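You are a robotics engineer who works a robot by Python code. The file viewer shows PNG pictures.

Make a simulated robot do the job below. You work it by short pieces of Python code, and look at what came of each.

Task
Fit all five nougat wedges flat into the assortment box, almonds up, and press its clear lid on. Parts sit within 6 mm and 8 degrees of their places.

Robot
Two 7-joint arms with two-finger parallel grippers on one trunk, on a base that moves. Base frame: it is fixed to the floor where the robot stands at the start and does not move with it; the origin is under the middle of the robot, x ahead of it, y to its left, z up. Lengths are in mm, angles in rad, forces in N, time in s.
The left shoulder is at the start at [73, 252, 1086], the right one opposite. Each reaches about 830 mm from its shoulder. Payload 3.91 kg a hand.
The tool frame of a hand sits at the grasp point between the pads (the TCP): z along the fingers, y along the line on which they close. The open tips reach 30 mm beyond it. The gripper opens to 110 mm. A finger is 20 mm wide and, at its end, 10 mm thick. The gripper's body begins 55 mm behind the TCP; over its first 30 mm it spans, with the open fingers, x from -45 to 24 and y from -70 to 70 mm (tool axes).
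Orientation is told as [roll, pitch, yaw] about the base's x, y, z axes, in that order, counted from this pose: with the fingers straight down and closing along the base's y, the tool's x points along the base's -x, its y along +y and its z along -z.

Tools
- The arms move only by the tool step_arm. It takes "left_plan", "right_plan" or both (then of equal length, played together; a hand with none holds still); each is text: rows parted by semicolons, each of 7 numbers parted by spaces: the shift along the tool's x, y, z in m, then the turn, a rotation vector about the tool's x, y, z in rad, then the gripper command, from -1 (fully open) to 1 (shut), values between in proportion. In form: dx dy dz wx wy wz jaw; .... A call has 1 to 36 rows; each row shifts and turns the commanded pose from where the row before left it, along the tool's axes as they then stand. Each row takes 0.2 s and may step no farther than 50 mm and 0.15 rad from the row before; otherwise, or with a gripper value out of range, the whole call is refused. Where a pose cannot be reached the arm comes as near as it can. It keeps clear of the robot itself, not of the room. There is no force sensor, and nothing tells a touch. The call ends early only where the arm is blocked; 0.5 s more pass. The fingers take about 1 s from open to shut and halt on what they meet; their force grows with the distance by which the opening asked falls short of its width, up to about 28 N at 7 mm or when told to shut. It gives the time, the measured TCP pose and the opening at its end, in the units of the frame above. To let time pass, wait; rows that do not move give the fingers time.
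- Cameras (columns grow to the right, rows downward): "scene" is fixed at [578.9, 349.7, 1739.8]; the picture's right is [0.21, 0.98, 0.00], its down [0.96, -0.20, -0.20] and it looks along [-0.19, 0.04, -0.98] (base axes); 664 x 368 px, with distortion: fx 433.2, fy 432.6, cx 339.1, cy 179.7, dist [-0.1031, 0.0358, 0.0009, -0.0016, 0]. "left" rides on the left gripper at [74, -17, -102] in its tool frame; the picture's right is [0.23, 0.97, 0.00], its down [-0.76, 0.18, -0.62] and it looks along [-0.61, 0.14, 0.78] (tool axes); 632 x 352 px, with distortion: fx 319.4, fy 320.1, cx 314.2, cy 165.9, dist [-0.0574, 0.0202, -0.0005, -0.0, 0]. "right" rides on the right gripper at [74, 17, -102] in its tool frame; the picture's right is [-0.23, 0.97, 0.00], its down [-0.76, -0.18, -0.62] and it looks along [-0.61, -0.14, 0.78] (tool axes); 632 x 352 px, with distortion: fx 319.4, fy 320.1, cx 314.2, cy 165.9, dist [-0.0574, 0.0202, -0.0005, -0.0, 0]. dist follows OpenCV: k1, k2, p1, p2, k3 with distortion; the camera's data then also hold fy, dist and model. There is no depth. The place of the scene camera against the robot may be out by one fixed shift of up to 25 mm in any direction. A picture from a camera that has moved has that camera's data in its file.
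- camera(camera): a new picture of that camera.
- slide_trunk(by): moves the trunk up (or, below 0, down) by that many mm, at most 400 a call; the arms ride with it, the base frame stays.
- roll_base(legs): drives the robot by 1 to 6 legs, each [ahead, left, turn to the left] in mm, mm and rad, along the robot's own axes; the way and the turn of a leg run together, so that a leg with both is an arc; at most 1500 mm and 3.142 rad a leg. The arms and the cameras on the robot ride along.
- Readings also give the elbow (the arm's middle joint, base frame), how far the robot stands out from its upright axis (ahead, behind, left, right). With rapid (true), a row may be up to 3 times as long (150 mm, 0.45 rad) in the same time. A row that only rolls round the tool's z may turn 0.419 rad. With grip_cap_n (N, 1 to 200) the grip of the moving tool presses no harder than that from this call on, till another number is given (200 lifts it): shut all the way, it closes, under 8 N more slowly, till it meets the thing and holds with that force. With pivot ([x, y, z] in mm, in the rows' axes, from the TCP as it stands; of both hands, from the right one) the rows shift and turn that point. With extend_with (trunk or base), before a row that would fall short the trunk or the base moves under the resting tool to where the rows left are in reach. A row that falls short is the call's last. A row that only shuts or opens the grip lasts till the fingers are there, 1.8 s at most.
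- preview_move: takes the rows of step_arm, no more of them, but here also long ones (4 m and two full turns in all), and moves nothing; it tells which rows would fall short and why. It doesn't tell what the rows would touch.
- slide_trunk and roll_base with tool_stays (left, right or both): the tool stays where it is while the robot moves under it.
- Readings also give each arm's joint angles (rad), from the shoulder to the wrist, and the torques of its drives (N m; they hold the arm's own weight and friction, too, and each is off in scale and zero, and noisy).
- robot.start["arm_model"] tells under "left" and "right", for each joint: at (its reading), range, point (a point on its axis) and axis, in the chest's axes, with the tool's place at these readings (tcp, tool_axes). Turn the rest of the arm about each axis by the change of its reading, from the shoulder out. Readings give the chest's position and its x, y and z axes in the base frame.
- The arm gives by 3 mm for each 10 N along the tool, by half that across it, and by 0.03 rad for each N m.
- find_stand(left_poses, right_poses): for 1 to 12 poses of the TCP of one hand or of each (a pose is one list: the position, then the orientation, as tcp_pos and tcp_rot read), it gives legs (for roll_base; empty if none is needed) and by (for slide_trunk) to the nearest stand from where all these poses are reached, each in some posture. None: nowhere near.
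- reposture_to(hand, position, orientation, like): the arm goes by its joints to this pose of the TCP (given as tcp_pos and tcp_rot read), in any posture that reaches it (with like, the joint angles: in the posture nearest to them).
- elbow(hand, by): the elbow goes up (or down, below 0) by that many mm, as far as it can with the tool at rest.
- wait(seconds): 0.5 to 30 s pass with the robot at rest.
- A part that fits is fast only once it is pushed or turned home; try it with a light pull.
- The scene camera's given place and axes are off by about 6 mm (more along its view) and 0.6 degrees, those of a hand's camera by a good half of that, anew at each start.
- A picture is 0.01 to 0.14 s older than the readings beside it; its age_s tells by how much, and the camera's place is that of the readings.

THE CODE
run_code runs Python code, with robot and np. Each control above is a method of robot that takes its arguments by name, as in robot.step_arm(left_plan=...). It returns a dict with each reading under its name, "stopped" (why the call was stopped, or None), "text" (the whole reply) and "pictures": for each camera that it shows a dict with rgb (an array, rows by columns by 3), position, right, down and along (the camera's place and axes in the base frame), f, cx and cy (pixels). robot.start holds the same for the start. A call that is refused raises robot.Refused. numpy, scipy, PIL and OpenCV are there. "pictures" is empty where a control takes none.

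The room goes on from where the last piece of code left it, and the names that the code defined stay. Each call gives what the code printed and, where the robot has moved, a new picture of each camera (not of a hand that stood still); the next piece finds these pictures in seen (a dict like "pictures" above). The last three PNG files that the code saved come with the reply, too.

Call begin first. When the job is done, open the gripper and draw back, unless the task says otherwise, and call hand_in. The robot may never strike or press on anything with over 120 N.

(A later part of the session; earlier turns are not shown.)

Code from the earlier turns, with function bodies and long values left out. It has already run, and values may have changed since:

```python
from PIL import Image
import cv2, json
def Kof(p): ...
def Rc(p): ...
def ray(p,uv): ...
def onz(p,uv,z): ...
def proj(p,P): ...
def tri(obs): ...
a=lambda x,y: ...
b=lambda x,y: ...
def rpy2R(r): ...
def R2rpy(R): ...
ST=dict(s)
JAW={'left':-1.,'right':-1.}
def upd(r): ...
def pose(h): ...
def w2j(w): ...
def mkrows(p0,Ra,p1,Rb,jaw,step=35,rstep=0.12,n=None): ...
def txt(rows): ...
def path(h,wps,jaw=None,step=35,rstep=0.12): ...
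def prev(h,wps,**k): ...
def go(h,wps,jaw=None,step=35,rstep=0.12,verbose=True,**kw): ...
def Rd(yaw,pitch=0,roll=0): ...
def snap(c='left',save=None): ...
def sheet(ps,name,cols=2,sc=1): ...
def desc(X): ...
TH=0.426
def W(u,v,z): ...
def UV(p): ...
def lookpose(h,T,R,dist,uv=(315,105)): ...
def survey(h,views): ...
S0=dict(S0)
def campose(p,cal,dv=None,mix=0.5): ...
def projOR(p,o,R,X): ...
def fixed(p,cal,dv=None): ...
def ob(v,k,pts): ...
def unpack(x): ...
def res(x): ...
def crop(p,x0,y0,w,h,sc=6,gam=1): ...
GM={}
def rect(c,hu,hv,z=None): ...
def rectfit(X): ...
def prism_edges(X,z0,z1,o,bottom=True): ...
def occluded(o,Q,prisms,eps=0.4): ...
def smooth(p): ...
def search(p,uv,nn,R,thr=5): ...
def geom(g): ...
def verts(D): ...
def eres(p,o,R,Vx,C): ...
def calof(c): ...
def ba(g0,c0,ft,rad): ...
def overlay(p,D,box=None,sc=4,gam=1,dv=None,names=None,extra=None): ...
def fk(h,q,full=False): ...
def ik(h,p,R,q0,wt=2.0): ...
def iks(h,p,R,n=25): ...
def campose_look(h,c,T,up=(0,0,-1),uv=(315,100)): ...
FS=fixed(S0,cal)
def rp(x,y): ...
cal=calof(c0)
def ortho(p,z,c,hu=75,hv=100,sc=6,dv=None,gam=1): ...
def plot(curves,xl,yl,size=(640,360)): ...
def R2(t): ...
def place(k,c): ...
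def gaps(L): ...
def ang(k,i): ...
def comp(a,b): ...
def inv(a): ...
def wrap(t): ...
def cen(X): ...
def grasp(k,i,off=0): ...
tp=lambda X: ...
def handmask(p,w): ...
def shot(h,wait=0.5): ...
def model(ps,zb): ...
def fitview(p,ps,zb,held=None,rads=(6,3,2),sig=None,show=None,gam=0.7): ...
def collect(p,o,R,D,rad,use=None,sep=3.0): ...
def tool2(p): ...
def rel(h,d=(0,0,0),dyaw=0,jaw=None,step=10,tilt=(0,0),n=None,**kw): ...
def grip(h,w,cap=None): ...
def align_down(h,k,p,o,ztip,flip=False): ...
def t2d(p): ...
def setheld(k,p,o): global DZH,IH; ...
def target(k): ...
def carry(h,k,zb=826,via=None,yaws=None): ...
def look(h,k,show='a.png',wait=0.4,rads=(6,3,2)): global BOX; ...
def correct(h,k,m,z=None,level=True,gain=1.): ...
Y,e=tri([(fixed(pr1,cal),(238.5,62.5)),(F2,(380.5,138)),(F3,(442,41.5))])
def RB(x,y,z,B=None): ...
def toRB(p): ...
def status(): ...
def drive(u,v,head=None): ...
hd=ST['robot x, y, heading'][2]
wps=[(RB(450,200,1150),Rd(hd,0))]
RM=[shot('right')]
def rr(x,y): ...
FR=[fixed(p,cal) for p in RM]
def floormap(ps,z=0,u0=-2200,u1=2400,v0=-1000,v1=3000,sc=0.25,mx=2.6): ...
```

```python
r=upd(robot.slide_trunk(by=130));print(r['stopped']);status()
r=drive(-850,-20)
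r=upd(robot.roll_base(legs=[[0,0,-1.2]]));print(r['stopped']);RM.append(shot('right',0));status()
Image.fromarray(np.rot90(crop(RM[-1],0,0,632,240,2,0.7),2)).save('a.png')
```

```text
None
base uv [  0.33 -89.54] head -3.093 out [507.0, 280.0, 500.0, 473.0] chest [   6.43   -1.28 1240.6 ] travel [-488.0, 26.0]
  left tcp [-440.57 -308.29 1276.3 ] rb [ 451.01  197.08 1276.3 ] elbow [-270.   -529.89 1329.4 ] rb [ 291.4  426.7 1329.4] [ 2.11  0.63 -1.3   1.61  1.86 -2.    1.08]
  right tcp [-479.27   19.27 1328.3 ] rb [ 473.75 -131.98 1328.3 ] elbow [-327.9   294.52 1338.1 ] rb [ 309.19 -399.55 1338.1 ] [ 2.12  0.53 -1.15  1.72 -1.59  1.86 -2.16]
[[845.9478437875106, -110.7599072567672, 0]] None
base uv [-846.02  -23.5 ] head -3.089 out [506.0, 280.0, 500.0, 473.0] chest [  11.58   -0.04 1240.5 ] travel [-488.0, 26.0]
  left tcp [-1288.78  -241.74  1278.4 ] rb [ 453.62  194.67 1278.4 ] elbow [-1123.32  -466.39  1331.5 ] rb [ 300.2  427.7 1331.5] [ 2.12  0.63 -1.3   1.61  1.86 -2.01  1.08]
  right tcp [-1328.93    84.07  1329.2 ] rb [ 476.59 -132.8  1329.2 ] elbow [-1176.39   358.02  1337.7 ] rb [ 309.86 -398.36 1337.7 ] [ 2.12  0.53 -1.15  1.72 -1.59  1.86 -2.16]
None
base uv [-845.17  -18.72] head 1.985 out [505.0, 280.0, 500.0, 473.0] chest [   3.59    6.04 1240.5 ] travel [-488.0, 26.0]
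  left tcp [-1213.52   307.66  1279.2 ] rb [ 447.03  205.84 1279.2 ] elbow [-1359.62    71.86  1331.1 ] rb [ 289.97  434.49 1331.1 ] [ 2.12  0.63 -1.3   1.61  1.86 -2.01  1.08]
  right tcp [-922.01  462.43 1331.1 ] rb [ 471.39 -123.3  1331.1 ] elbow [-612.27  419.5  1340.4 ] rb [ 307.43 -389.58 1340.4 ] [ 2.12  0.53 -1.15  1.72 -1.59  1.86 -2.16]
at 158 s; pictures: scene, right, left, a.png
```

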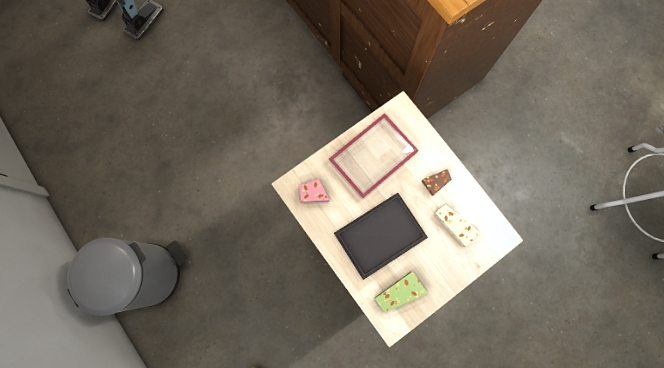

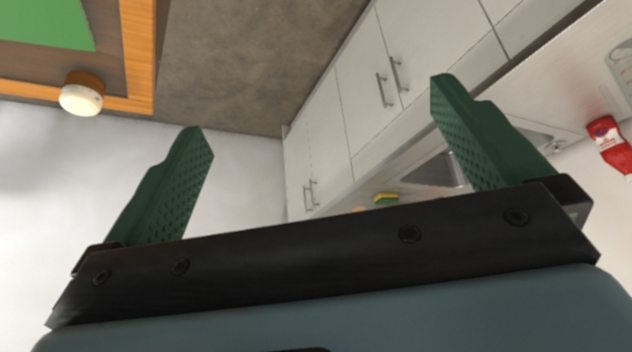

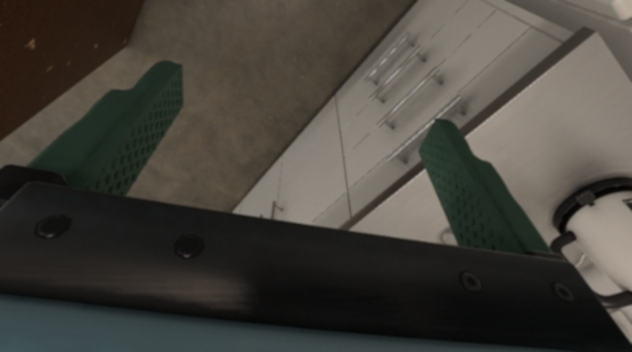

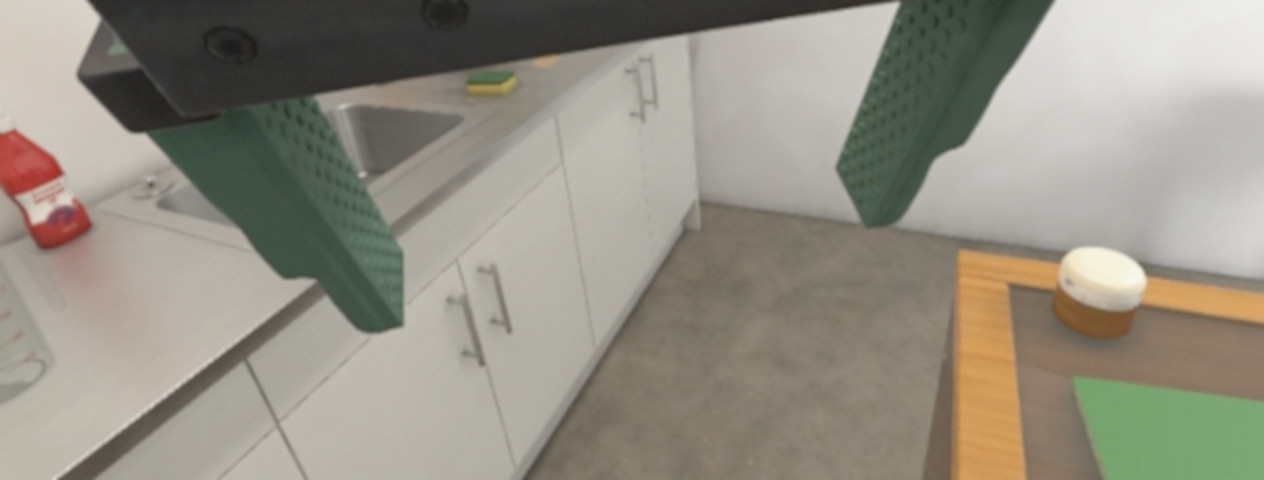

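```python
F_=fixed(RM[-1],cal);print('worktop',UV(onz(F_,[rr(245,352),rr(555,110)],900)),'wall',UV(onz(F_,[rr(700,203),rr(1264,278)],0)))
r=drive(-1190,50,0.0)
if not r['stopped']: r=drive(-1190,1450)
RM.append(shot('right',0));Image.fromarray(np.rot90(crop(RM[-1],0,0,632,240,2,0.7),2)).save('a.png')
```

```text
worktop [[-1561.41   656.95   900.  ]
 [-1560.2   1381.5    900.  ]] wall [[-1673.72  2490.02     0.  ]
 [  174.35  2508.41     0.  ]]
[[0, 0, -1.985], [-344.8273433054169, 68.72112111547456, 0]] None
base uv [-1187.33    52.97] head -0.015 out [504.0, 280.0, 500.0, 473.0] chest [   3.3   -2.2 1240.5] travel [-489.0, 26.0]
  left tcp [-736.95  240.09 1278.1 ] rb [ 447.52  193.85 1278.1 ] elbow [-885.78  472.35 1329.  ] rb [ 295.22  423.85 1329.  ] [ 2.12  0.63 -1.3   1.61  1.86 -2.01  1.08]
  right tcp [-720.71  -87.83 1331.8 ] rb [ 468.68 -133.79 1331.8 ] elbow [-887.69 -347.87 1339.9 ] rb [ 305.62 -396.31 1339.9 ] [ 2.12  0.53 -1.15  1.72 -1.59  1.86 -2.16]
[[-23.629131247354678, 1396.8278461779912, 0]] None
base uv [-1177.07  1454.94] head -0.041 out [506.0, 280.0, 501.0, 472.0] chest [  10.72    0.08 1240.7 ] travel [-488.0, 26.0]
  left tcp [-713.87 1631.62 1278.3 ] rb [ 455.58  195.52 1278.3 ] elbow [-860.51 1861.9  1331.8 ] rb [ 299.61  419.59 1331.8 ] [ 2.12  0.63 -1.3   1.61  1.86 -2.01  1.08]
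  right tcp [-706.09 1302.71 1330.6 ] rb [ 476.83 -132.8  1330.6 ] elbow [-882.4 1044.6 1342.8] rb [ 311.24 -397.92 1342.8 ] [ 2.12  0.53 -1.15  1.72 -1.59  1.86 -2.16]
at 178 s; pictures: scene, right, left, a.png
```

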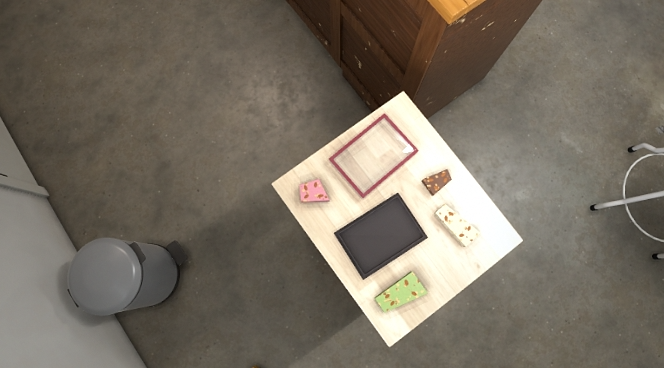

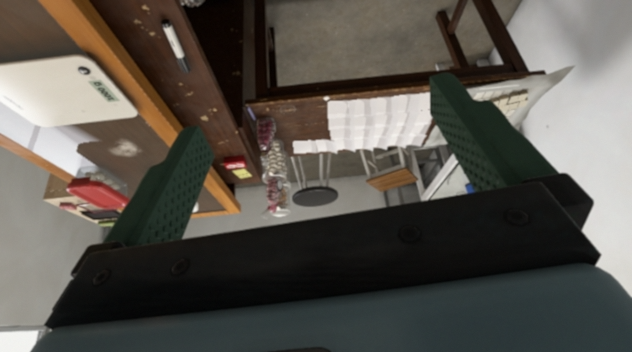

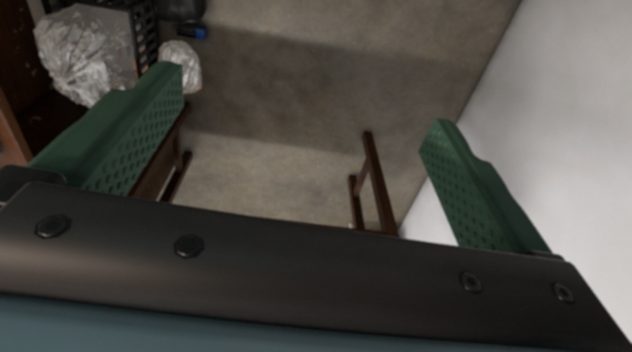

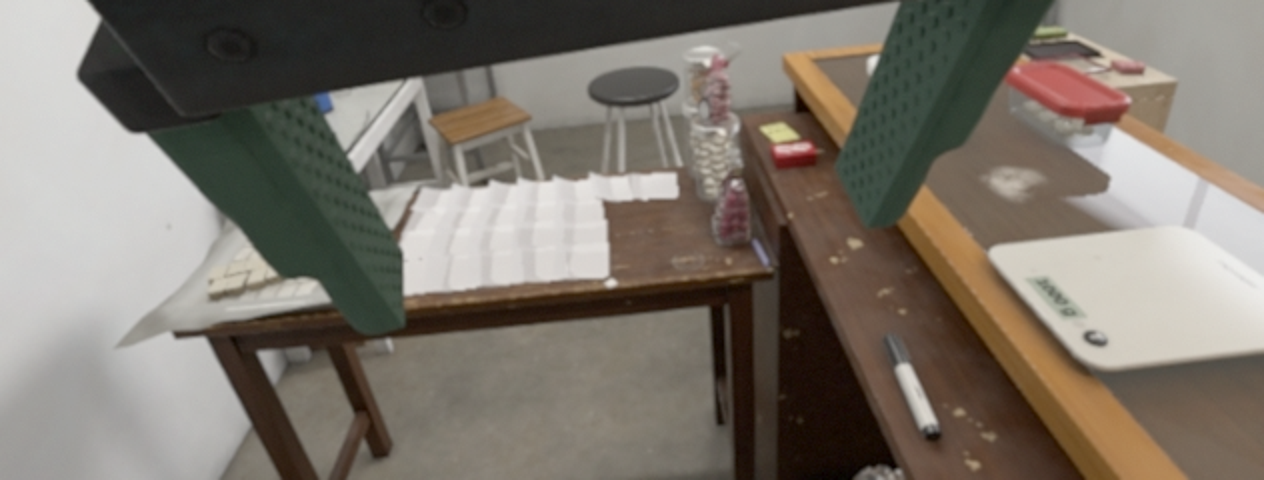

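```python
F_=fixed(RM[-1],cal);print('desk',UV(onz(F_,[rr(175,333),rr(775,270),rr(420,188)],780)),'legs',UV(onz(F_,[rr(381,455),rr(720,424)],0)))
r=drive(-1190,50,0.0)
if not r['stopped']: r=drive(-600,-50,0.0)
```

```text
desk [[ -46.31 2047.31  780.  ]
 [ -42.54 1112.62  780.  ]
 [ 349.96 1759.47  780.  ]] legs [[ 348.35 2063.75    0.  ]
 [ 339.63 1162.27    0.  ]]
[[0, 0, 0.040999999999999925], [-12.926420285606792, -1404.9376783691953, 0]] None
base uv [-1198.19    40.89] head -0.014 out [505.0, 280.0, 500.0, 473.0] chest [   6.97   -1.52 1239.8 ] travel [-488.0, 26.0]
  left tcp [-743.76  228.47 1278.6 ] rb [ 451.76  193.92 1278.6 ] elbow [-896.23  457.54 1328.7 ] rb [ 296.1   420.84 1328.7 ] [ 2.12  0.63 -1.3   1.61  1.86 -2.01  1.08]
  right tcp [-727.71 -100.36 1330.4 ] rb [ 472.41 -134.64 1330.4 ] elbow [-893.81 -364.75 1343.7 ] rb [ 310.03 -401.33 1343.7 ] [ 2.12  0.53 -1.15  1.72 -1.59  1.86 -2.16]
[[0, 0, 0.014000000000000234], [598.1923161733948, -90.885002911037, 0]] None
base uv [-593.23  -52.78] head -0.012 out [504.0, 280.0, 500.0, 473.0] chest [   0.13   -1.7  1240.2 ] travel [-489.0, 26.0]
  left tcp [-147.57  138.23 1279.6 ] rb [ 443.34  196.34 1279.6 ] elbow [-299.26  369.49 1329.5 ] rb [ 288.88  425.76 1329.5 ] [ 2.12  0.63 -1.3   1.61  1.86 -2.01  1.08]
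  right tcp [-127.98 -191.75 1330.7 ] rb [ 466.89 -133.38 1330.7 ] elbow [-295.87 -454.78 1342.4 ] rb [ 302.16 -398.41 1342.4 ] [ 2.12  0.53 -1.15  1.72 -1.59  1.86 -2.16]
at 195 s; pictures: scene, right, left
```

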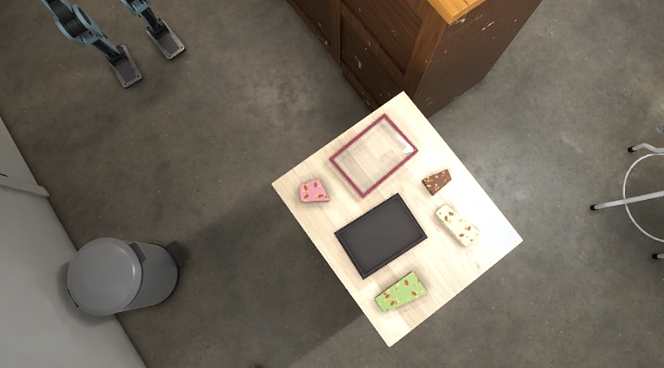

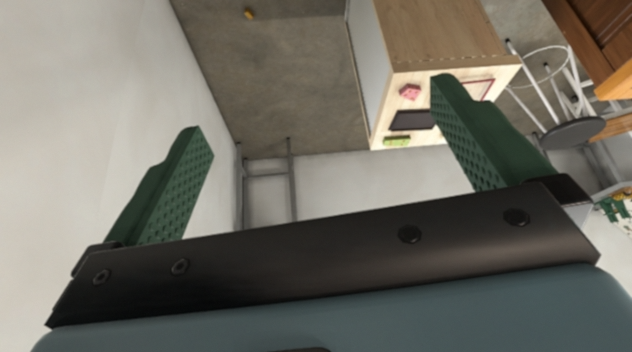

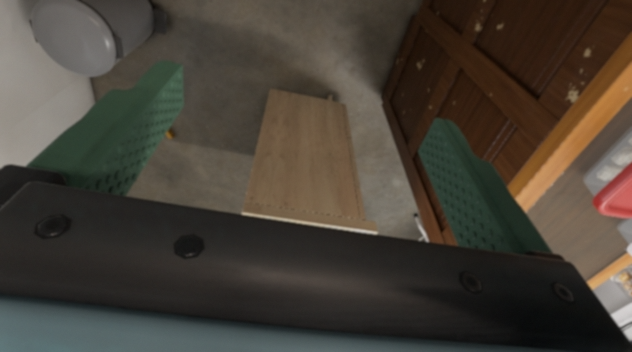

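```python
r=drive(-300,-90,0.0)
CH=[]
for by in(-130,-150,-110,-99):
    by=max(by,ST['trunk travel left (down, up)'][0])
    r=upd(robot.slide_trunk(by=by));print(r['stopped']);status();C=np.array(ST['chest axes']);print('pitch',np.degrees(np.arcsin(-C[0,2])));CH.append((toRB(ST['chest position']),np.arcsin(-C[0,2])))
```

```text
[[0, 0, 0.01200000000000001], [293.22800523745315, -37.22373827190619, 0]] None
base uv [-296.98  -87.94] head 0.011 out [506.0, 280.0, 500.0, 473.0] chest [   5.43   -2.32 1240.  ] travel [-488.0, 26.0]
  left tcp [ 151.8   111.65 1276.3 ] rb [ 450.95  194.64 1276.3 ] elbow [  -8.76  335.94 1332.9 ] rb [ 292.87  420.69 1332.9 ] [ 2.12  0.63 -1.3   1.61  1.86 -2.01  1.08]
  right tcp [ 177.61 -214.57 1329.6 ] rb [ 473.17 -131.84 1329.6 ] elbow [  11.52 -484.02 1340.3 ] rb [ 304.12 -399.45 1340.3 ] [ 2.12  0.53 -1.15  1.72 -1.59  1.86 -2.16]
None
base uv [-296.76  -87.93] head 0.011 out [505.0, 304.0, 516.0, 469.0] chest [  53.2    -2.12 1105.3 ] travel [-358.0, 156.0]
  left tcp [ 151.81  111.42 1148.8 ] rb [ 450.74  194.41 1148.8 ] elbow [  21.32  357.22 1196.6 ] rb [ 322.95  441.62 1196.6 ] [ 2.44  0.69 -1.27  1.77  1.97 -2.01  1.21]
  right tcp [ 174.82 -216.6  1201.7 ] rb [ 470.13 -133.85 1201.7 ] elbow [  67.09 -478.93 1189.7 ] rb [ 359.52 -394.98 1189.7 ] [ 2.36  0.51 -0.99  1.84 -1.57  2.01 -2.04]
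pitch 30.066181550044995
None
base uv [-296.76  -87.93] head 0.011 out [505.0, 324.0, 525.0, 477.0] chest [ 82.81  -1.6  963.5 ] travel [-208.0, 306.0]
  left tcp [ 150.51  111.47 1000.4 ] rb [ 449.44  194.46 1000.4 ] elbow [  47.99  366.63 1048.3 ] rb [ 349.73  450.74 1048.3 ] [ 2.57  0.73 -1.23  1.88  2.01 -2.    1.3 ]
  right tcp [ 175.16 -216.09 1052.6 ] rb [ 470.48 -133.35 1052.6 ] elbow [  87.44 -486.84 1048.4 ] rb [ 379.78 -403.12 1048.4 ] [ 2.52  0.54 -0.98  1.94 -1.51  2.01 -1.95]
pitch 38.330741004292655
None
base uv [-296.89  -87.98] head 0.011 out [504.0, 320.0, 532.0, 481.0] chest [118.29  -1.95 842.3 ] travel [-98.0, 416.0]
  left tcp [149.68 112.06 889.1 ] rb [448.75 195.12 889.1 ] elbow [ 71.77 372.32 931.7 ] rb [373.7  456.21 931.7 ] [ 2.73  0.75 -1.2   1.96  2.1  -2.01  1.39]
  right tcp [ 174.85 -216.28  941.3 ] rb [ 470.3  -133.49  941.3 ] elbow [ 113.09 -491.78  944.9 ] rb [ 405.51 -408.29  944.9 ] [ 2.71  0.55 -0.98  2.   -1.4   2.01 -1.86]
pitch 44.97514737956109
None
base uv [-296.76  -87.93] head 0.011 out [505.0, 309.0, 537.0, 485.0] chest [142.3   -1.35 758.1 ] travel [0.0, 514.0]
  left tcp [150.87 110.32 791.2 ] rb [449.78 193.31 791.2 ] elbow [ 93.5  378.82 836.6 ] rb [395.36 462.43 836.6 ] [ 2.72  0.76 -1.14  2.06  2.13 -2.01  1.47]
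  right tcp [ 175.86 -215.75  843.1 ] rb [ 471.18 -133.02  843.1 ] elbow [ 136.58 -493.99  852.9 ] rb [ 428.84 -410.8   852.9 ] [ 2.74  0.56 -0.96  2.09 -1.36  2.01 -1.77]
pitch 47.58680230110414
at 206 s; pictures: scene, right, left
```

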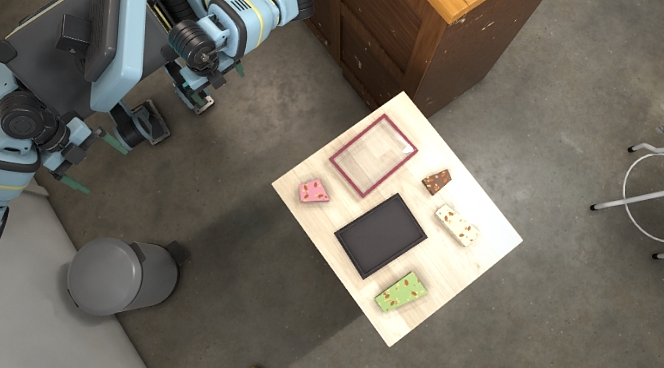

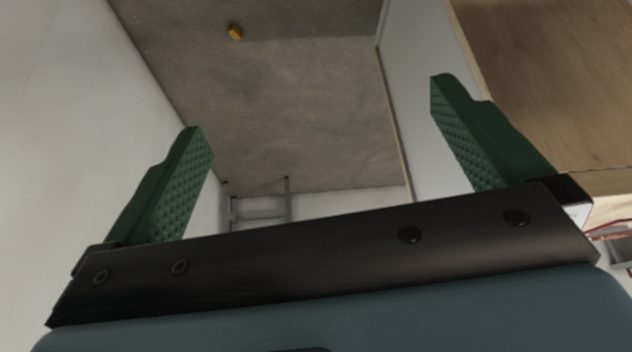

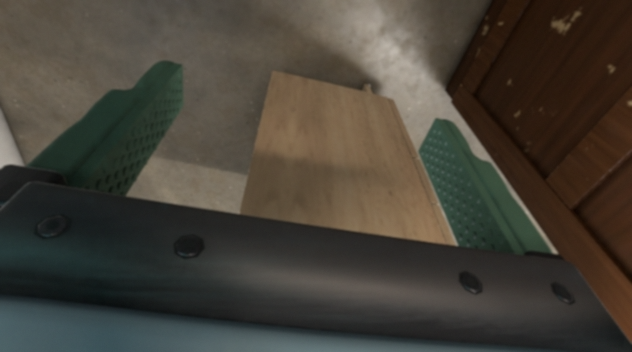

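```python
ps=snap('scene');Image.fromarray(crop(ps,0,0,280,200,5,0.7)).save('a.png')
for z in(250,300,350): print(z,[toRB(x) for x in onz(FS,[(135,147),(120,130),(200,100)],z)])
for dist in(650,690,715,735):
  for az in(1.016,0.9):
    T=RB(dist*np.cos(az),dist*np.sin(az),48);sh=RB(156,252,743);d=(T-sh)/np.linalg.norm(T-sh)
    yaw=np.arctan2(d[1],d[0]);tilt=np.arccos(-d[2])
    q,e=ik('left',T,Rd(yaw,-tilt),np.array([1.3,0.4,-1.0,0.5,1.5,-0.3,0.]),0.3)
    print(dist,az,round(np.linalg.norm(T-sh)),round(tilt,2),q,round(e,1),robot.find_stand(left_poses=[list(T)+[0,-tilt,yaw]])['text'].replace('\n',' '))
```

```text
250 [array([ 180.24, -173.73,  250.  ]), array([  88.25, -185.77,  250.  ]), array([174.98, 119.21, 250.  ])]
300 [array([ 206.78, -162.37,  300.  ]), array([ 117.86, -174.02,  300.  ]), array([201.7 , 120.79, 300.  ])]
350 [array([ 233.32, -151.02,  350.  ]), array([ 147.47, -162.26,  350.  ]), array([228.42, 122.38, 350.  ])]
650 1.016 780 0.47 [ 1.13  0.43 -2.52  0.08  2.81  0.04  0.65] 51.3 legs: [[75.0, 150.0, 0.0]] by: 0.0
650 0.9 781 0.47 [ 0.67  0.42 -0.08  0.99  0.   -0.51  1.02] 0.0 legs: [[150.0, 150.0, 0.0]] by: 0.0
690 1.016 799 0.52 [ 1.08  0.44 -0.24  0.08  0.04 -0.04  1.17] 32.3 legs: [[150.0, 225.0, 0.0]] by: 0.0
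690 0.9 800 0.52 [ 0.78  0.41 -0.01  0.82  0.   -0.42  0.91] 0.0 legs: [[150.0, 150.0, 0.0]] by: 0.0
715 1.016 811 0.54 [ 0.77  0.45  0.11  0.69  0.   -0.36  0.99] 0.0 legs: [[150.0, 225.0, 0.0]] by: 0.0
715 0.9 813 0.55 [ 0.88  0.44 -0.08  0.67  0.   -0.35  0.96] 0.0 legs: [[150.0, 225.0, 0.0]] by: 0.0
735 1.016 822 0.56 [ 0.86  0.53 -0.16  0.54  0.01 -0.28  1.23] 0.0 legs: [[150.0, 225.0, 0.0]] by: 0.0
735 0.9 824 0.57 [ 0.97  0.44 -0.07  0.51  0.01 -0.26  0.91] 0.0 legs: [[150.0, 225.0, 0.0]] by: 0.0
at 206 s; pictures: scene, a.png
```

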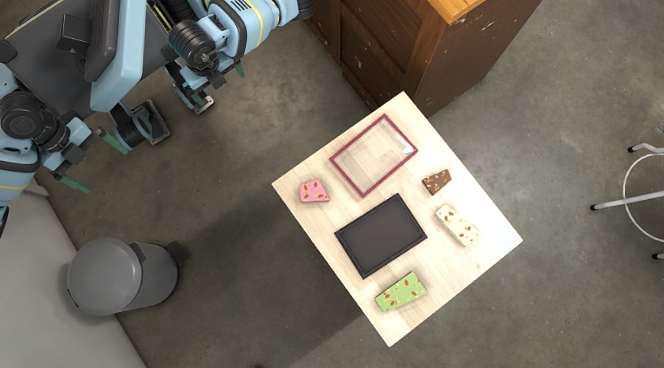

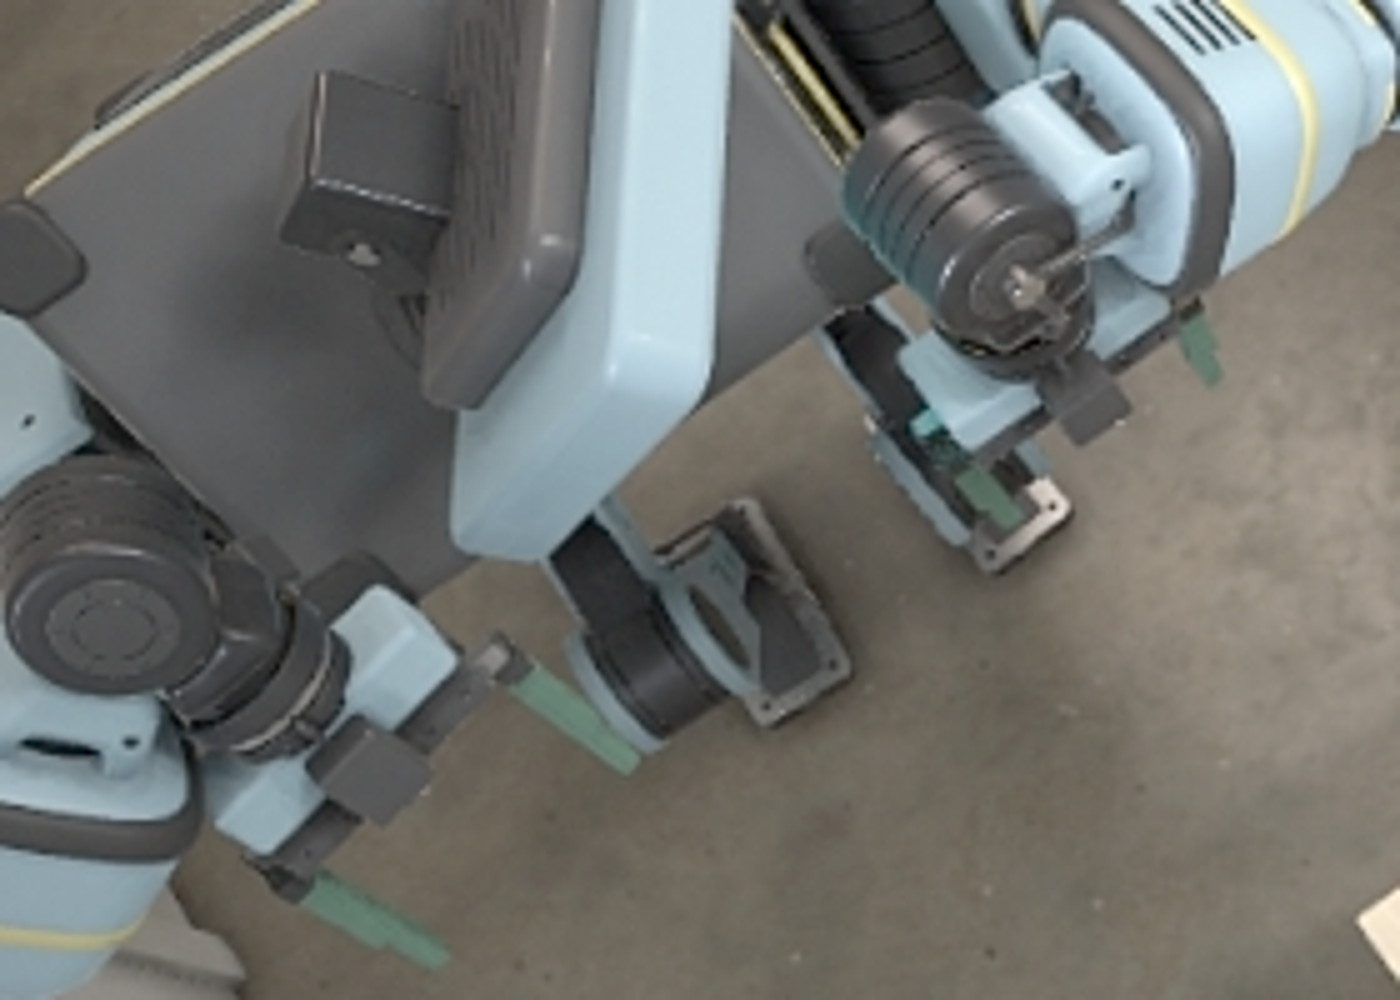

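```python
r=upd(robot.slide_trunk(by=350));print(r['stopped'])
r=drive(-300,-30);r=drive(0,-60,-1.45)
r=drive(190,-85)
print(np.linalg.norm(np.array(ST['robot x, y, heading'][:2])-Y[:2]),toRB(Y))
```

```text
None
[[-2.60513813488579, 57.96116943145941, 0]] None
base uv [-301.55  -28.32] head 0.008 out [505.0, 307.0, 517.0, 470.0] chest [  60.04   -1.26 1093.7 ] travel [-348.0, 166.0]
  left tcp [ 147.33  172.21 1140.2 ] rb [ 450.47  196.93 1140.2 ] elbow [  23.31  414.84 1187.7 ] rb [ 328.4   440.55 1187.7 ] [ 2.47  0.69 -1.27  1.77  1.98 -2.01  1.22]
  right tcp [ 173.28 -156.82 1192.6 ] rb [ 473.79 -132.3  1192.6 ] elbow [  64.33 -419.91 1181.3 ] rb [ 362.74 -394.51 1181.3 ] [ 2.39  0.52 -0.99  1.84 -1.55  2.   -2.04]
[[0, 0, -1.458], [67.78763553533291, 295.53859336010083, 0]] None
base uv [  1.49 -61.08] head -1.437 out [505.0, 307.0, 517.0, 471.0] chest [  55.52   -2.93 1094.2 ] travel [-348.0, 166.0]
  left tcp [ 254.18 -478.28 1140.  ] rb [ 447.18  194.77 1140.  ] elbow [ 479.87 -322.63 1185.1 ] rb [ 323.03  439.21 1185.1 ] [ 2.47  0.69 -1.27  1.77  1.98 -2.01  1.22]
  right tcp [ -68.3 -544.  1192. ] rb [ 469.29 -133.59 1192.  ] elbow [-345.67 -468.2  1182.1 ] rb [ 357.18 -398.37 1182.1 ] [ 2.39  0.52 -0.99  1.84 -1.55  2.   -2.04]
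[[48.85590303433593, 183.62899621135483, 0]] None
base uv [185.88 -83.8 ] head -1.434 out [505.0, 307.0, 517.0, 471.0] chest [  54.93    0.11 1095.4 ] travel [-348.0, 166.0]
  left tcp [ 442.79 -500.4  1140.5 ] rb [ 447.74  197.7  1140.5 ] elbow [ 669.59 -347.89 1190.5 ] rb [ 327.58  443.17 1190.5 ] [ 2.47  0.69 -1.27  1.77  1.98 -2.01  1.22]
  right tcp [ 120.76 -567.31 1191.1 ] rb [ 470.11 -130.45 1191.1 ] elbow [-155.79 -490.68 1181.5 ] rb [ 356.48 -393.96 1181.5 ] [ 2.39  0.52 -0.99  1.84 -1.55  2.   -2.04]
702.4094749532616 [398.   578.77  10.14]
at 222 s; pictures: scene, right, left
```

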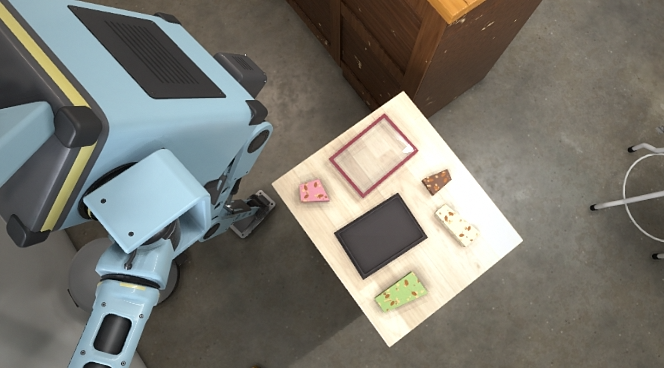

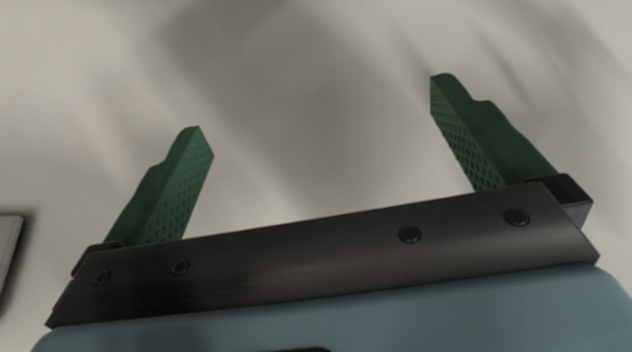

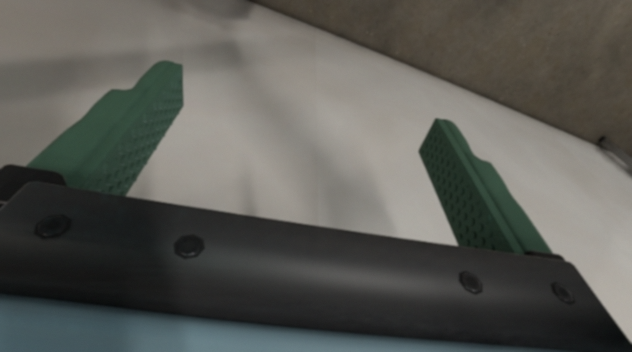

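```python
ps=snap('scene');Image.fromarray(crop(ps,100,20,240,260,4,0.7)).save('a.png')
for z in(700,800,900): print(z,[toRB(x) for x in onz(FS,[(273,130),(266,112),(267,70)],z)])
print(toRB(W(436,65,800)),toRB(W(436,441,800)))
```

```text
700 [array([-223.15,  145.53,  700.  ]), array([-242.94,   96.88,  700.  ]), array([-323.52,   11.05,  700.  ])]
800 [array([-211.85,  180.32,  800.  ]), array([-229.75,  136.31,  800.  ]), array([-302.66,   58.67,  800.  ])]
900 [array([-200.55,  215.12,  900.  ]), array([-216.57,  175.74,  900.  ]), array([-281.8 ,  106.28,  900.  ])]
[-113.3   268.07  800.  ] [-485.79  319.35  800.  ]
at 222 s; pictures: a.png
```

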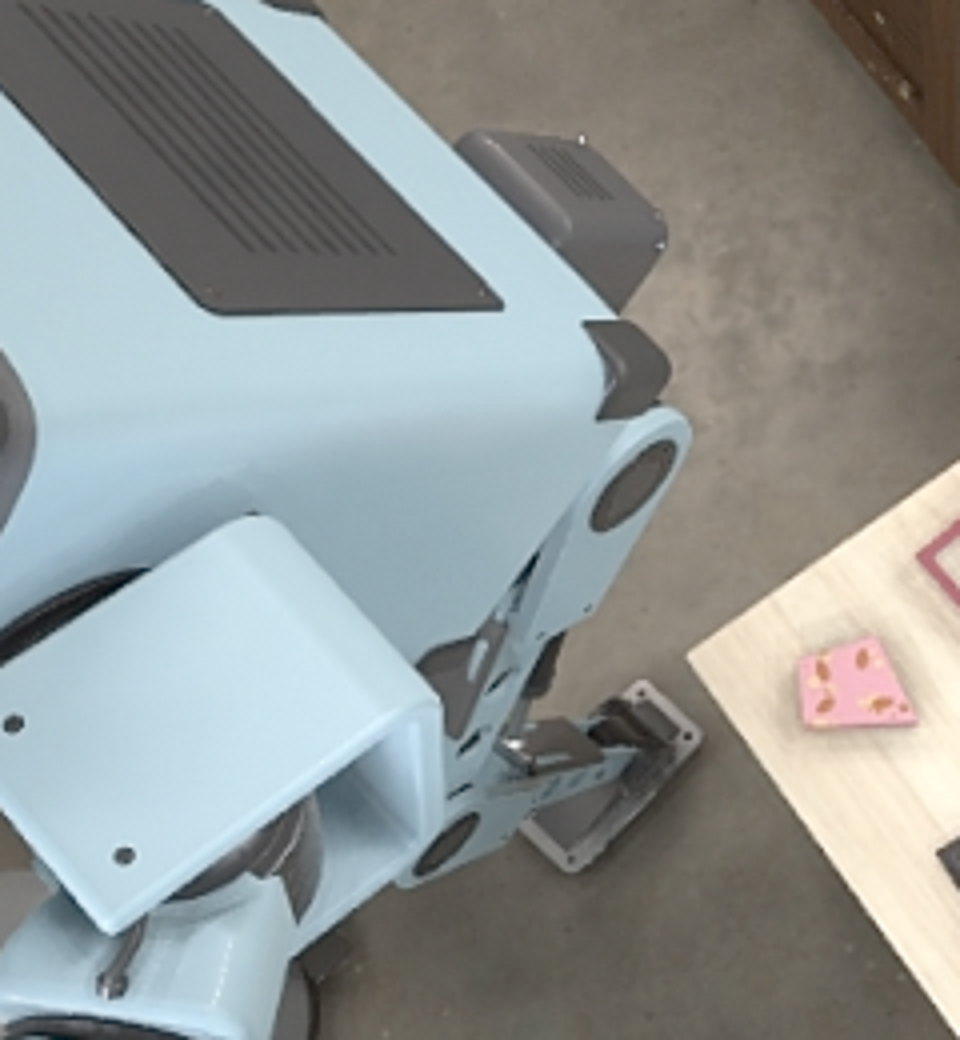

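```python
r=upd(robot.roll_base(legs=[[18,33,0]]));print(r['stopped']);status();print(np.linalg.norm(np.array(ST['robot x, y, heading'][:2])-Y[:2]),toRB(Y),toRB(W(436,65,800)))
wps=[(W(620,-440,1000),Rd(TH-0.9)),(W(680,-360,820),Rd(TH-0.5))]
print(prev('left',wps))
q=np.array(ST['left_joint angles'])
for a_,b_ in wps:
    q,e=ik('left',a_,b_,q);print(q,e,UV(fk('left',q,True)[2][3]))
```

```text
stopped in leg 1: the robot was blocked (the scanner: something stands in the base's way); the commanded pose is now the measured one
base uv [200.52 -84.95] head -1.431 out [505.0, 307.0, 517.0, 471.0] chest [  58.7    -1.03 1094.7 ] travel [-348.0, 166.0]
  left tcp [ 457.35 -505.58 1139.8 ] rb [ 452.31  195.72 1139.8 ] elbow [ 683.2  -349.34 1188.1 ] rb [ 329.07  441.14 1188.1 ] [ 2.47  0.69 -1.27  1.77  1.98 -2.01  1.22]
  right tcp [ 134.46 -571.98 1192.6 ] rb [ 473.07 -133.28 1192.6 ] elbow [-141.2  -498.94 1179.7 ] rb [ 362.34 -396.07 1179.7 ] [ 2.39  0.52 -0.99  1.84 -1.55  2.   -2.04]
688.8405648478775 [396.56 563.24  10.14] [-115.68  254.08  800.  ]
every row is in reach
[ 2.27  1.31 -1.4   2.11  1.78 -1.82  1.36] 0.01632710521322204 [ 786.07 -193.29 1107.43]
[ 2.    1.66 -1.72  2.25  1.41 -1.36  1.55] 0.019826833390364503 [ 790.65  -80.44 1079.74]
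at 225 s; pictures: scene, right, left
```

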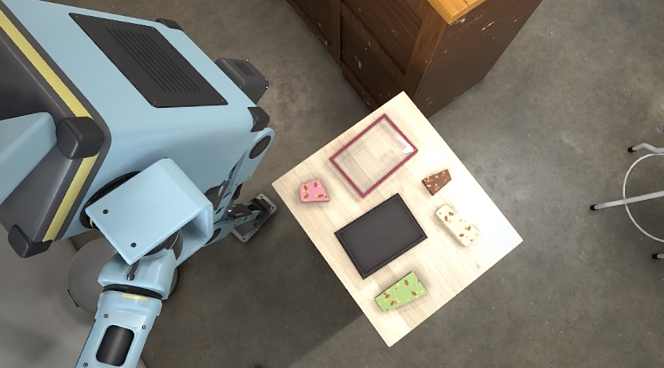

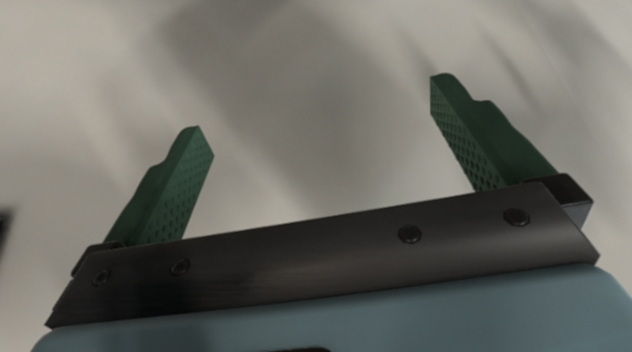

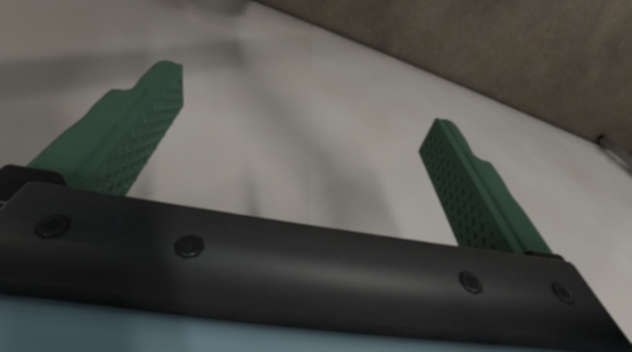

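```python
h='left'
for wp in[(W(680,-480,1000),Rd(TH-1.0,-0.15)),(W(760,-440,780),Rd(TH-0.7,-0.3)),(W(770,-410,560),Rd(TH-0.55,-0.35))]:
    tx=prev(h,[wp])
    if 'every row' not in tx: print(tx);break
    go(h,[wp]);el=UV(ST['left_elbow']);print('elbow',el,np.array(ST['left_joint angles']))
    if el[1]>-60 and el[2]<1000: break
p=shot(h);Image.fromarray(crop(p,0,0,632,260,2,0.7)).save('a.png');print(proj(fixed(p,cal),Y))
```

```text
left at [ 816.6 -156.2 1000.6] [0.001, -0.145, -0.578] err [-0.98 -0.1   0.6 ] 0.0064 w 110.0 t 226.9
elbow [ 785.84 -181.23 1109.7 ] [ 2.29  1.33 -1.47  1.98  1.6  -1.75  1.07]
left at [875.8 -86.2 779.7] [0.0, -0.304, -0.271] err [ 1.9   0.42 -0.3 ] 0.005 w 110.0 t 228.7
elbow [ 792.67 -121.19 1069.6 ] [ 1.83  1.52 -1.68  1.99  1.07 -1.15  1.36]
left at [870.6 -56.  560.8] [-0.003, -0.349, -0.122] err [-0.01 -0.83  0.8 ] 0.0031 w 110.0 t 230.6
elbow [ 770.34 -197.26  984.  ] [ 1.42  1.18 -1.84  1.56  0.66 -0.73  1.89]
[[ 359.88 -153.95]]
at 231 s; pictures: scene, left, a.png
```

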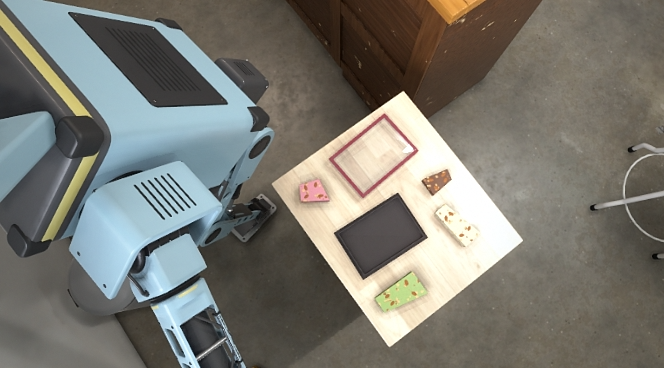

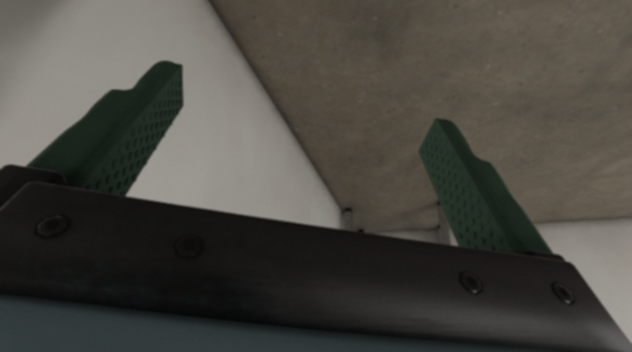

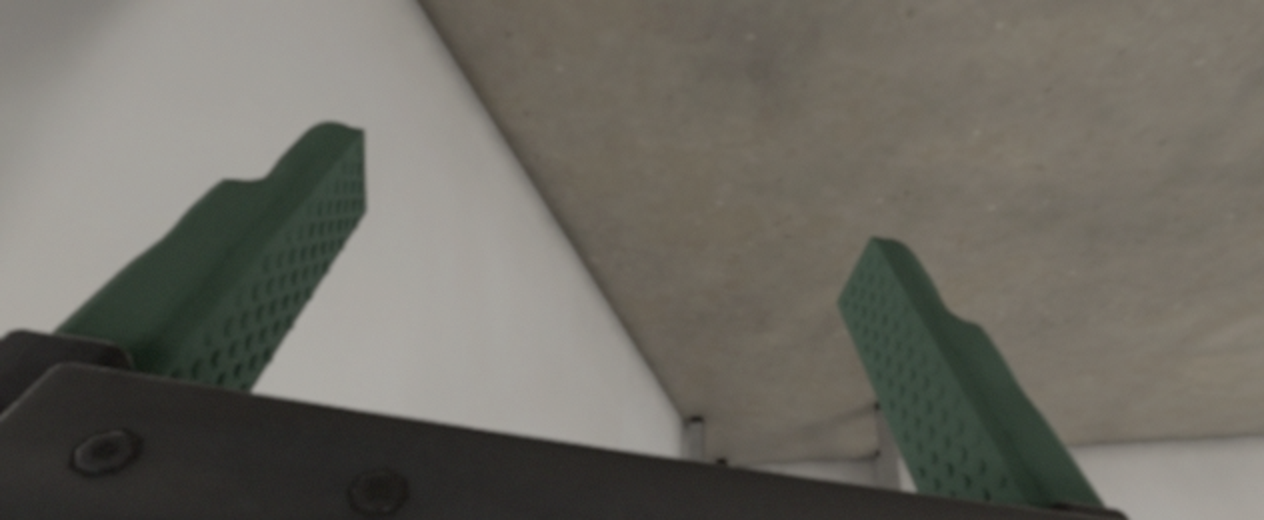

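```python
def roll(h,ang):
    n=int(np.ceil(abs(ang)/0.25));r=upd(robot.step_arm(**{h+'_plan':txt([[0,0,0,0,0,ang/n,JAW[h]]]*n)}));print(r['stopped'],ST[h+'_tcp_rot'],ST[h+'_joint angles'])
roll(h,np.pi)
for by in(-150,-110,-99):
    by=max(by,ST['trunk travel left (down, up)'][0])
    r=upd(robot.slide_trunk(by=by));print(r['stopped']);status()
    if r['stopped']: break
p=shot(h);Image.fromarray(crop(p,0,0,632,260,2,0.7)).save('a.png');print(proj(fixed(p,cal),Y))
```

```text
None [0.001, 0.351, 3.015] [1.646, 1.147, -2.15, 1.566, 0.653, -0.667, -1.119]
None
base uv [200.47 -84.82] head -1.431 out [504.0, 324.0, 620.0, 478.0] chest [ 86.81  -0.04 955.2 ] travel [-200.0, 314.0]
  left tcp [ 769.43 -410.76  410.8 ] rb [402.04 517.99 410.8 ] elbow [ 771.43 -181.28  820.3 ] rb [175.08 551.96 820.3 ] [ 1.19  1.23 -1.42  1.62  0.57 -0.78 -1.32]
  right tcp [ 134.97 -571.34 1043.6 ] rb [ 472.64 -132.65 1043.6 ] elbow [-146.66 -521.62 1041.4 ] rb [ 384.17 -404.6  1041.4 ] [ 2.53  0.54 -0.98  1.95 -1.5   2.01 -1.94]
None
base uv [200.42 -84.91] head -1.431 out [505.0, 319.0, 633.0, 482.0] chest [123.97  -0.66 833.  ] travel [-90.0, 424.0]
  left tcp [ 768.73 -410.12  302.3 ] rb [401.22 517.45 302.3 ] elbow [ 777.79 -170.66  700.4 ] rb [165.36 559.79 700.4 ] [ 0.89  1.28 -0.98  1.74  0.5  -0.85 -1.36]
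  right tcp [ 135.21 -571.77  934.9 ] rb [ 473.03 -132.42  934.9 ] elbow [-146.12 -546.57  940.6 ] rb [ 408.87 -407.49  940.6 ] [ 2.72  0.56 -0.98  2.   -1.39  2.01 -1.85]
None
base uv [200.52 -84.95] head -1.431 out [505.0, 308.0, 631.0, 486.0] chest [143.72   0.42 758.8 ] travel [0.0, 514.0]
  left tcp [ 768.55 -411.24  210.3 ] rb [402.26 517.03 210.3 ] elbow [ 774.67 -169.79  611.4 ] rb [164.02 556.73 611.4 ] [ 0.74  1.24 -0.81  1.73  0.45 -0.84 -1.38]
  right tcp [ 134.41 -571.85  843.2 ] rb [ 472.94 -133.31  843.2 ] elbow [-147.69 -567.71  855.9 ] rb [ 429.52 -412.08  855.9 ] [ 2.74  0.57 -0.96  2.09 -1.36  2.   -1.77]
[[268.21  49.38]]
at 241 s; pictures: scene, right, left, a.png
```

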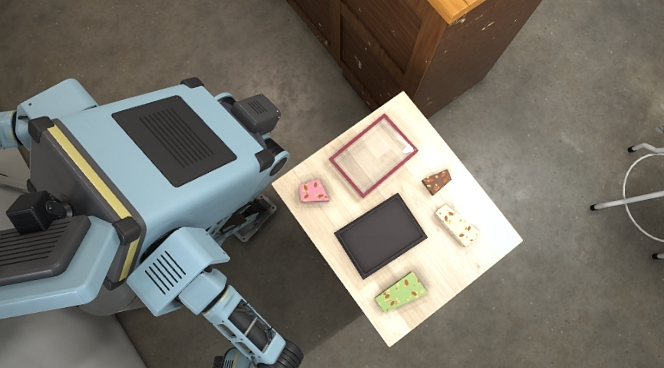

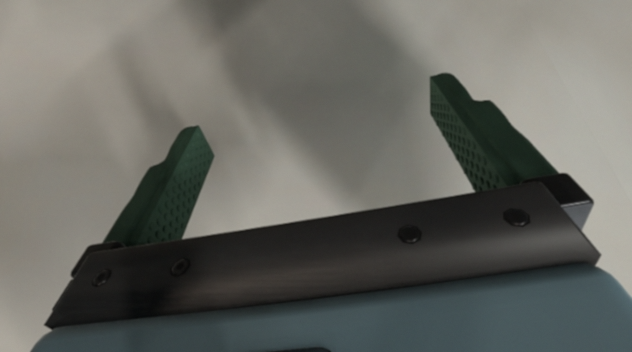

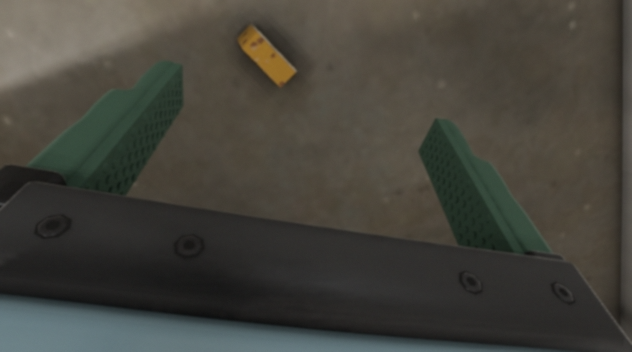

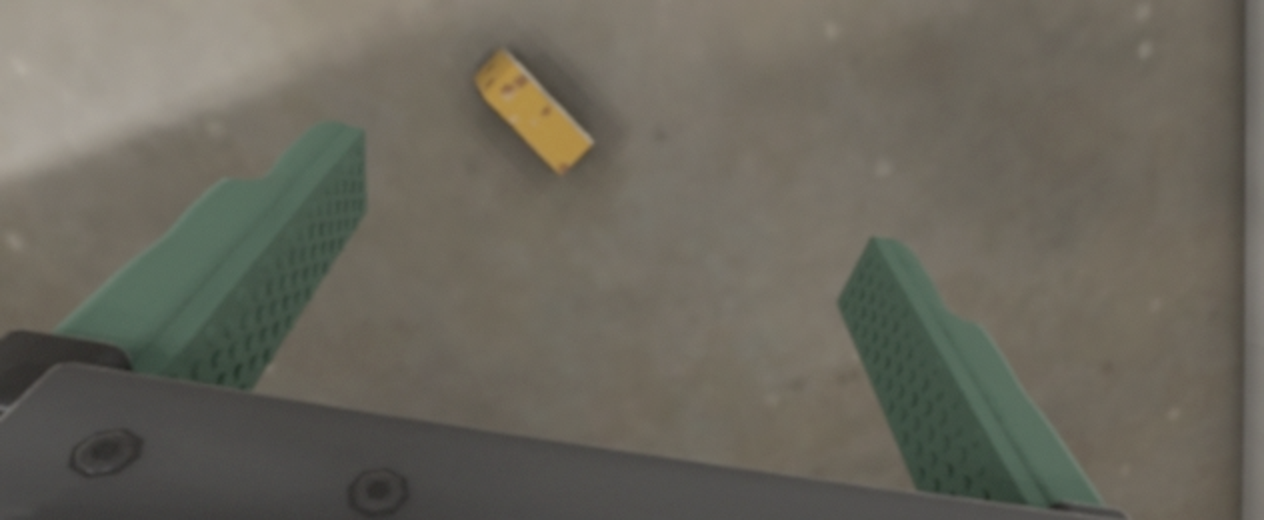

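```python
Fa=fixed(p,cal);X=onz(Fa,[(244,48),(280,87),(297,71),(260,35)],35);print(UV(X));d=X[0]-X[1]+X[3]-X[2];AX=np.arctan2(d[1],d[0]);print('axis',AX,AX-TH)
pf=[p]
for wp in[(W(790,-385,140),Rd(AX+np.pi,0.3)),(W(775,-430,130),Rd(AX+np.pi-0.6,0.3))]:
    tx=prev(h,[wp])
    if 'every row' not in tx: print(tx);continue
    go(h,[wp]);print('elbow',UV(ST['left_elbow']),np.array(ST['left_joint angles']));pf.append(shot(h))
Image.fromarray(np.vstack([crop(q,130,0,380,200,3,0.7) for q in pf[1:]])).save('a.png')
```

```text
[[ 820.53 -381.73   35.  ]
 [ 780.25 -398.45   35.  ]
 [ 787.92 -417.15   35.  ]
 [ 825.56 -398.19   35.  ]]
axis 0.8554293064845823 0.4294293064845823
left at [879.4 -22.  140.1] [0.0, 0.298, -2.282] err [0.91 2.14 0.1 ] 0.0046 w 110.0 t 242.8
elbow [ 731.41 -180.91  535.1 ] [ 0.78  0.95 -0.65  1.34  0.65 -1.03 -0.89]
left at [882.5 -71.4 131.3] [-0.001, 0.299, -2.892] err [-0.92 -0.09  1.3 ] 0.0057 w 110.0 t 245.2
elbow [ 730.3  -202.48  530.3 ] [ 0.88  0.94 -0.8   1.33  0.54 -0.88 -1.32]
at 246 s; pictures: scene, left, a.png
```

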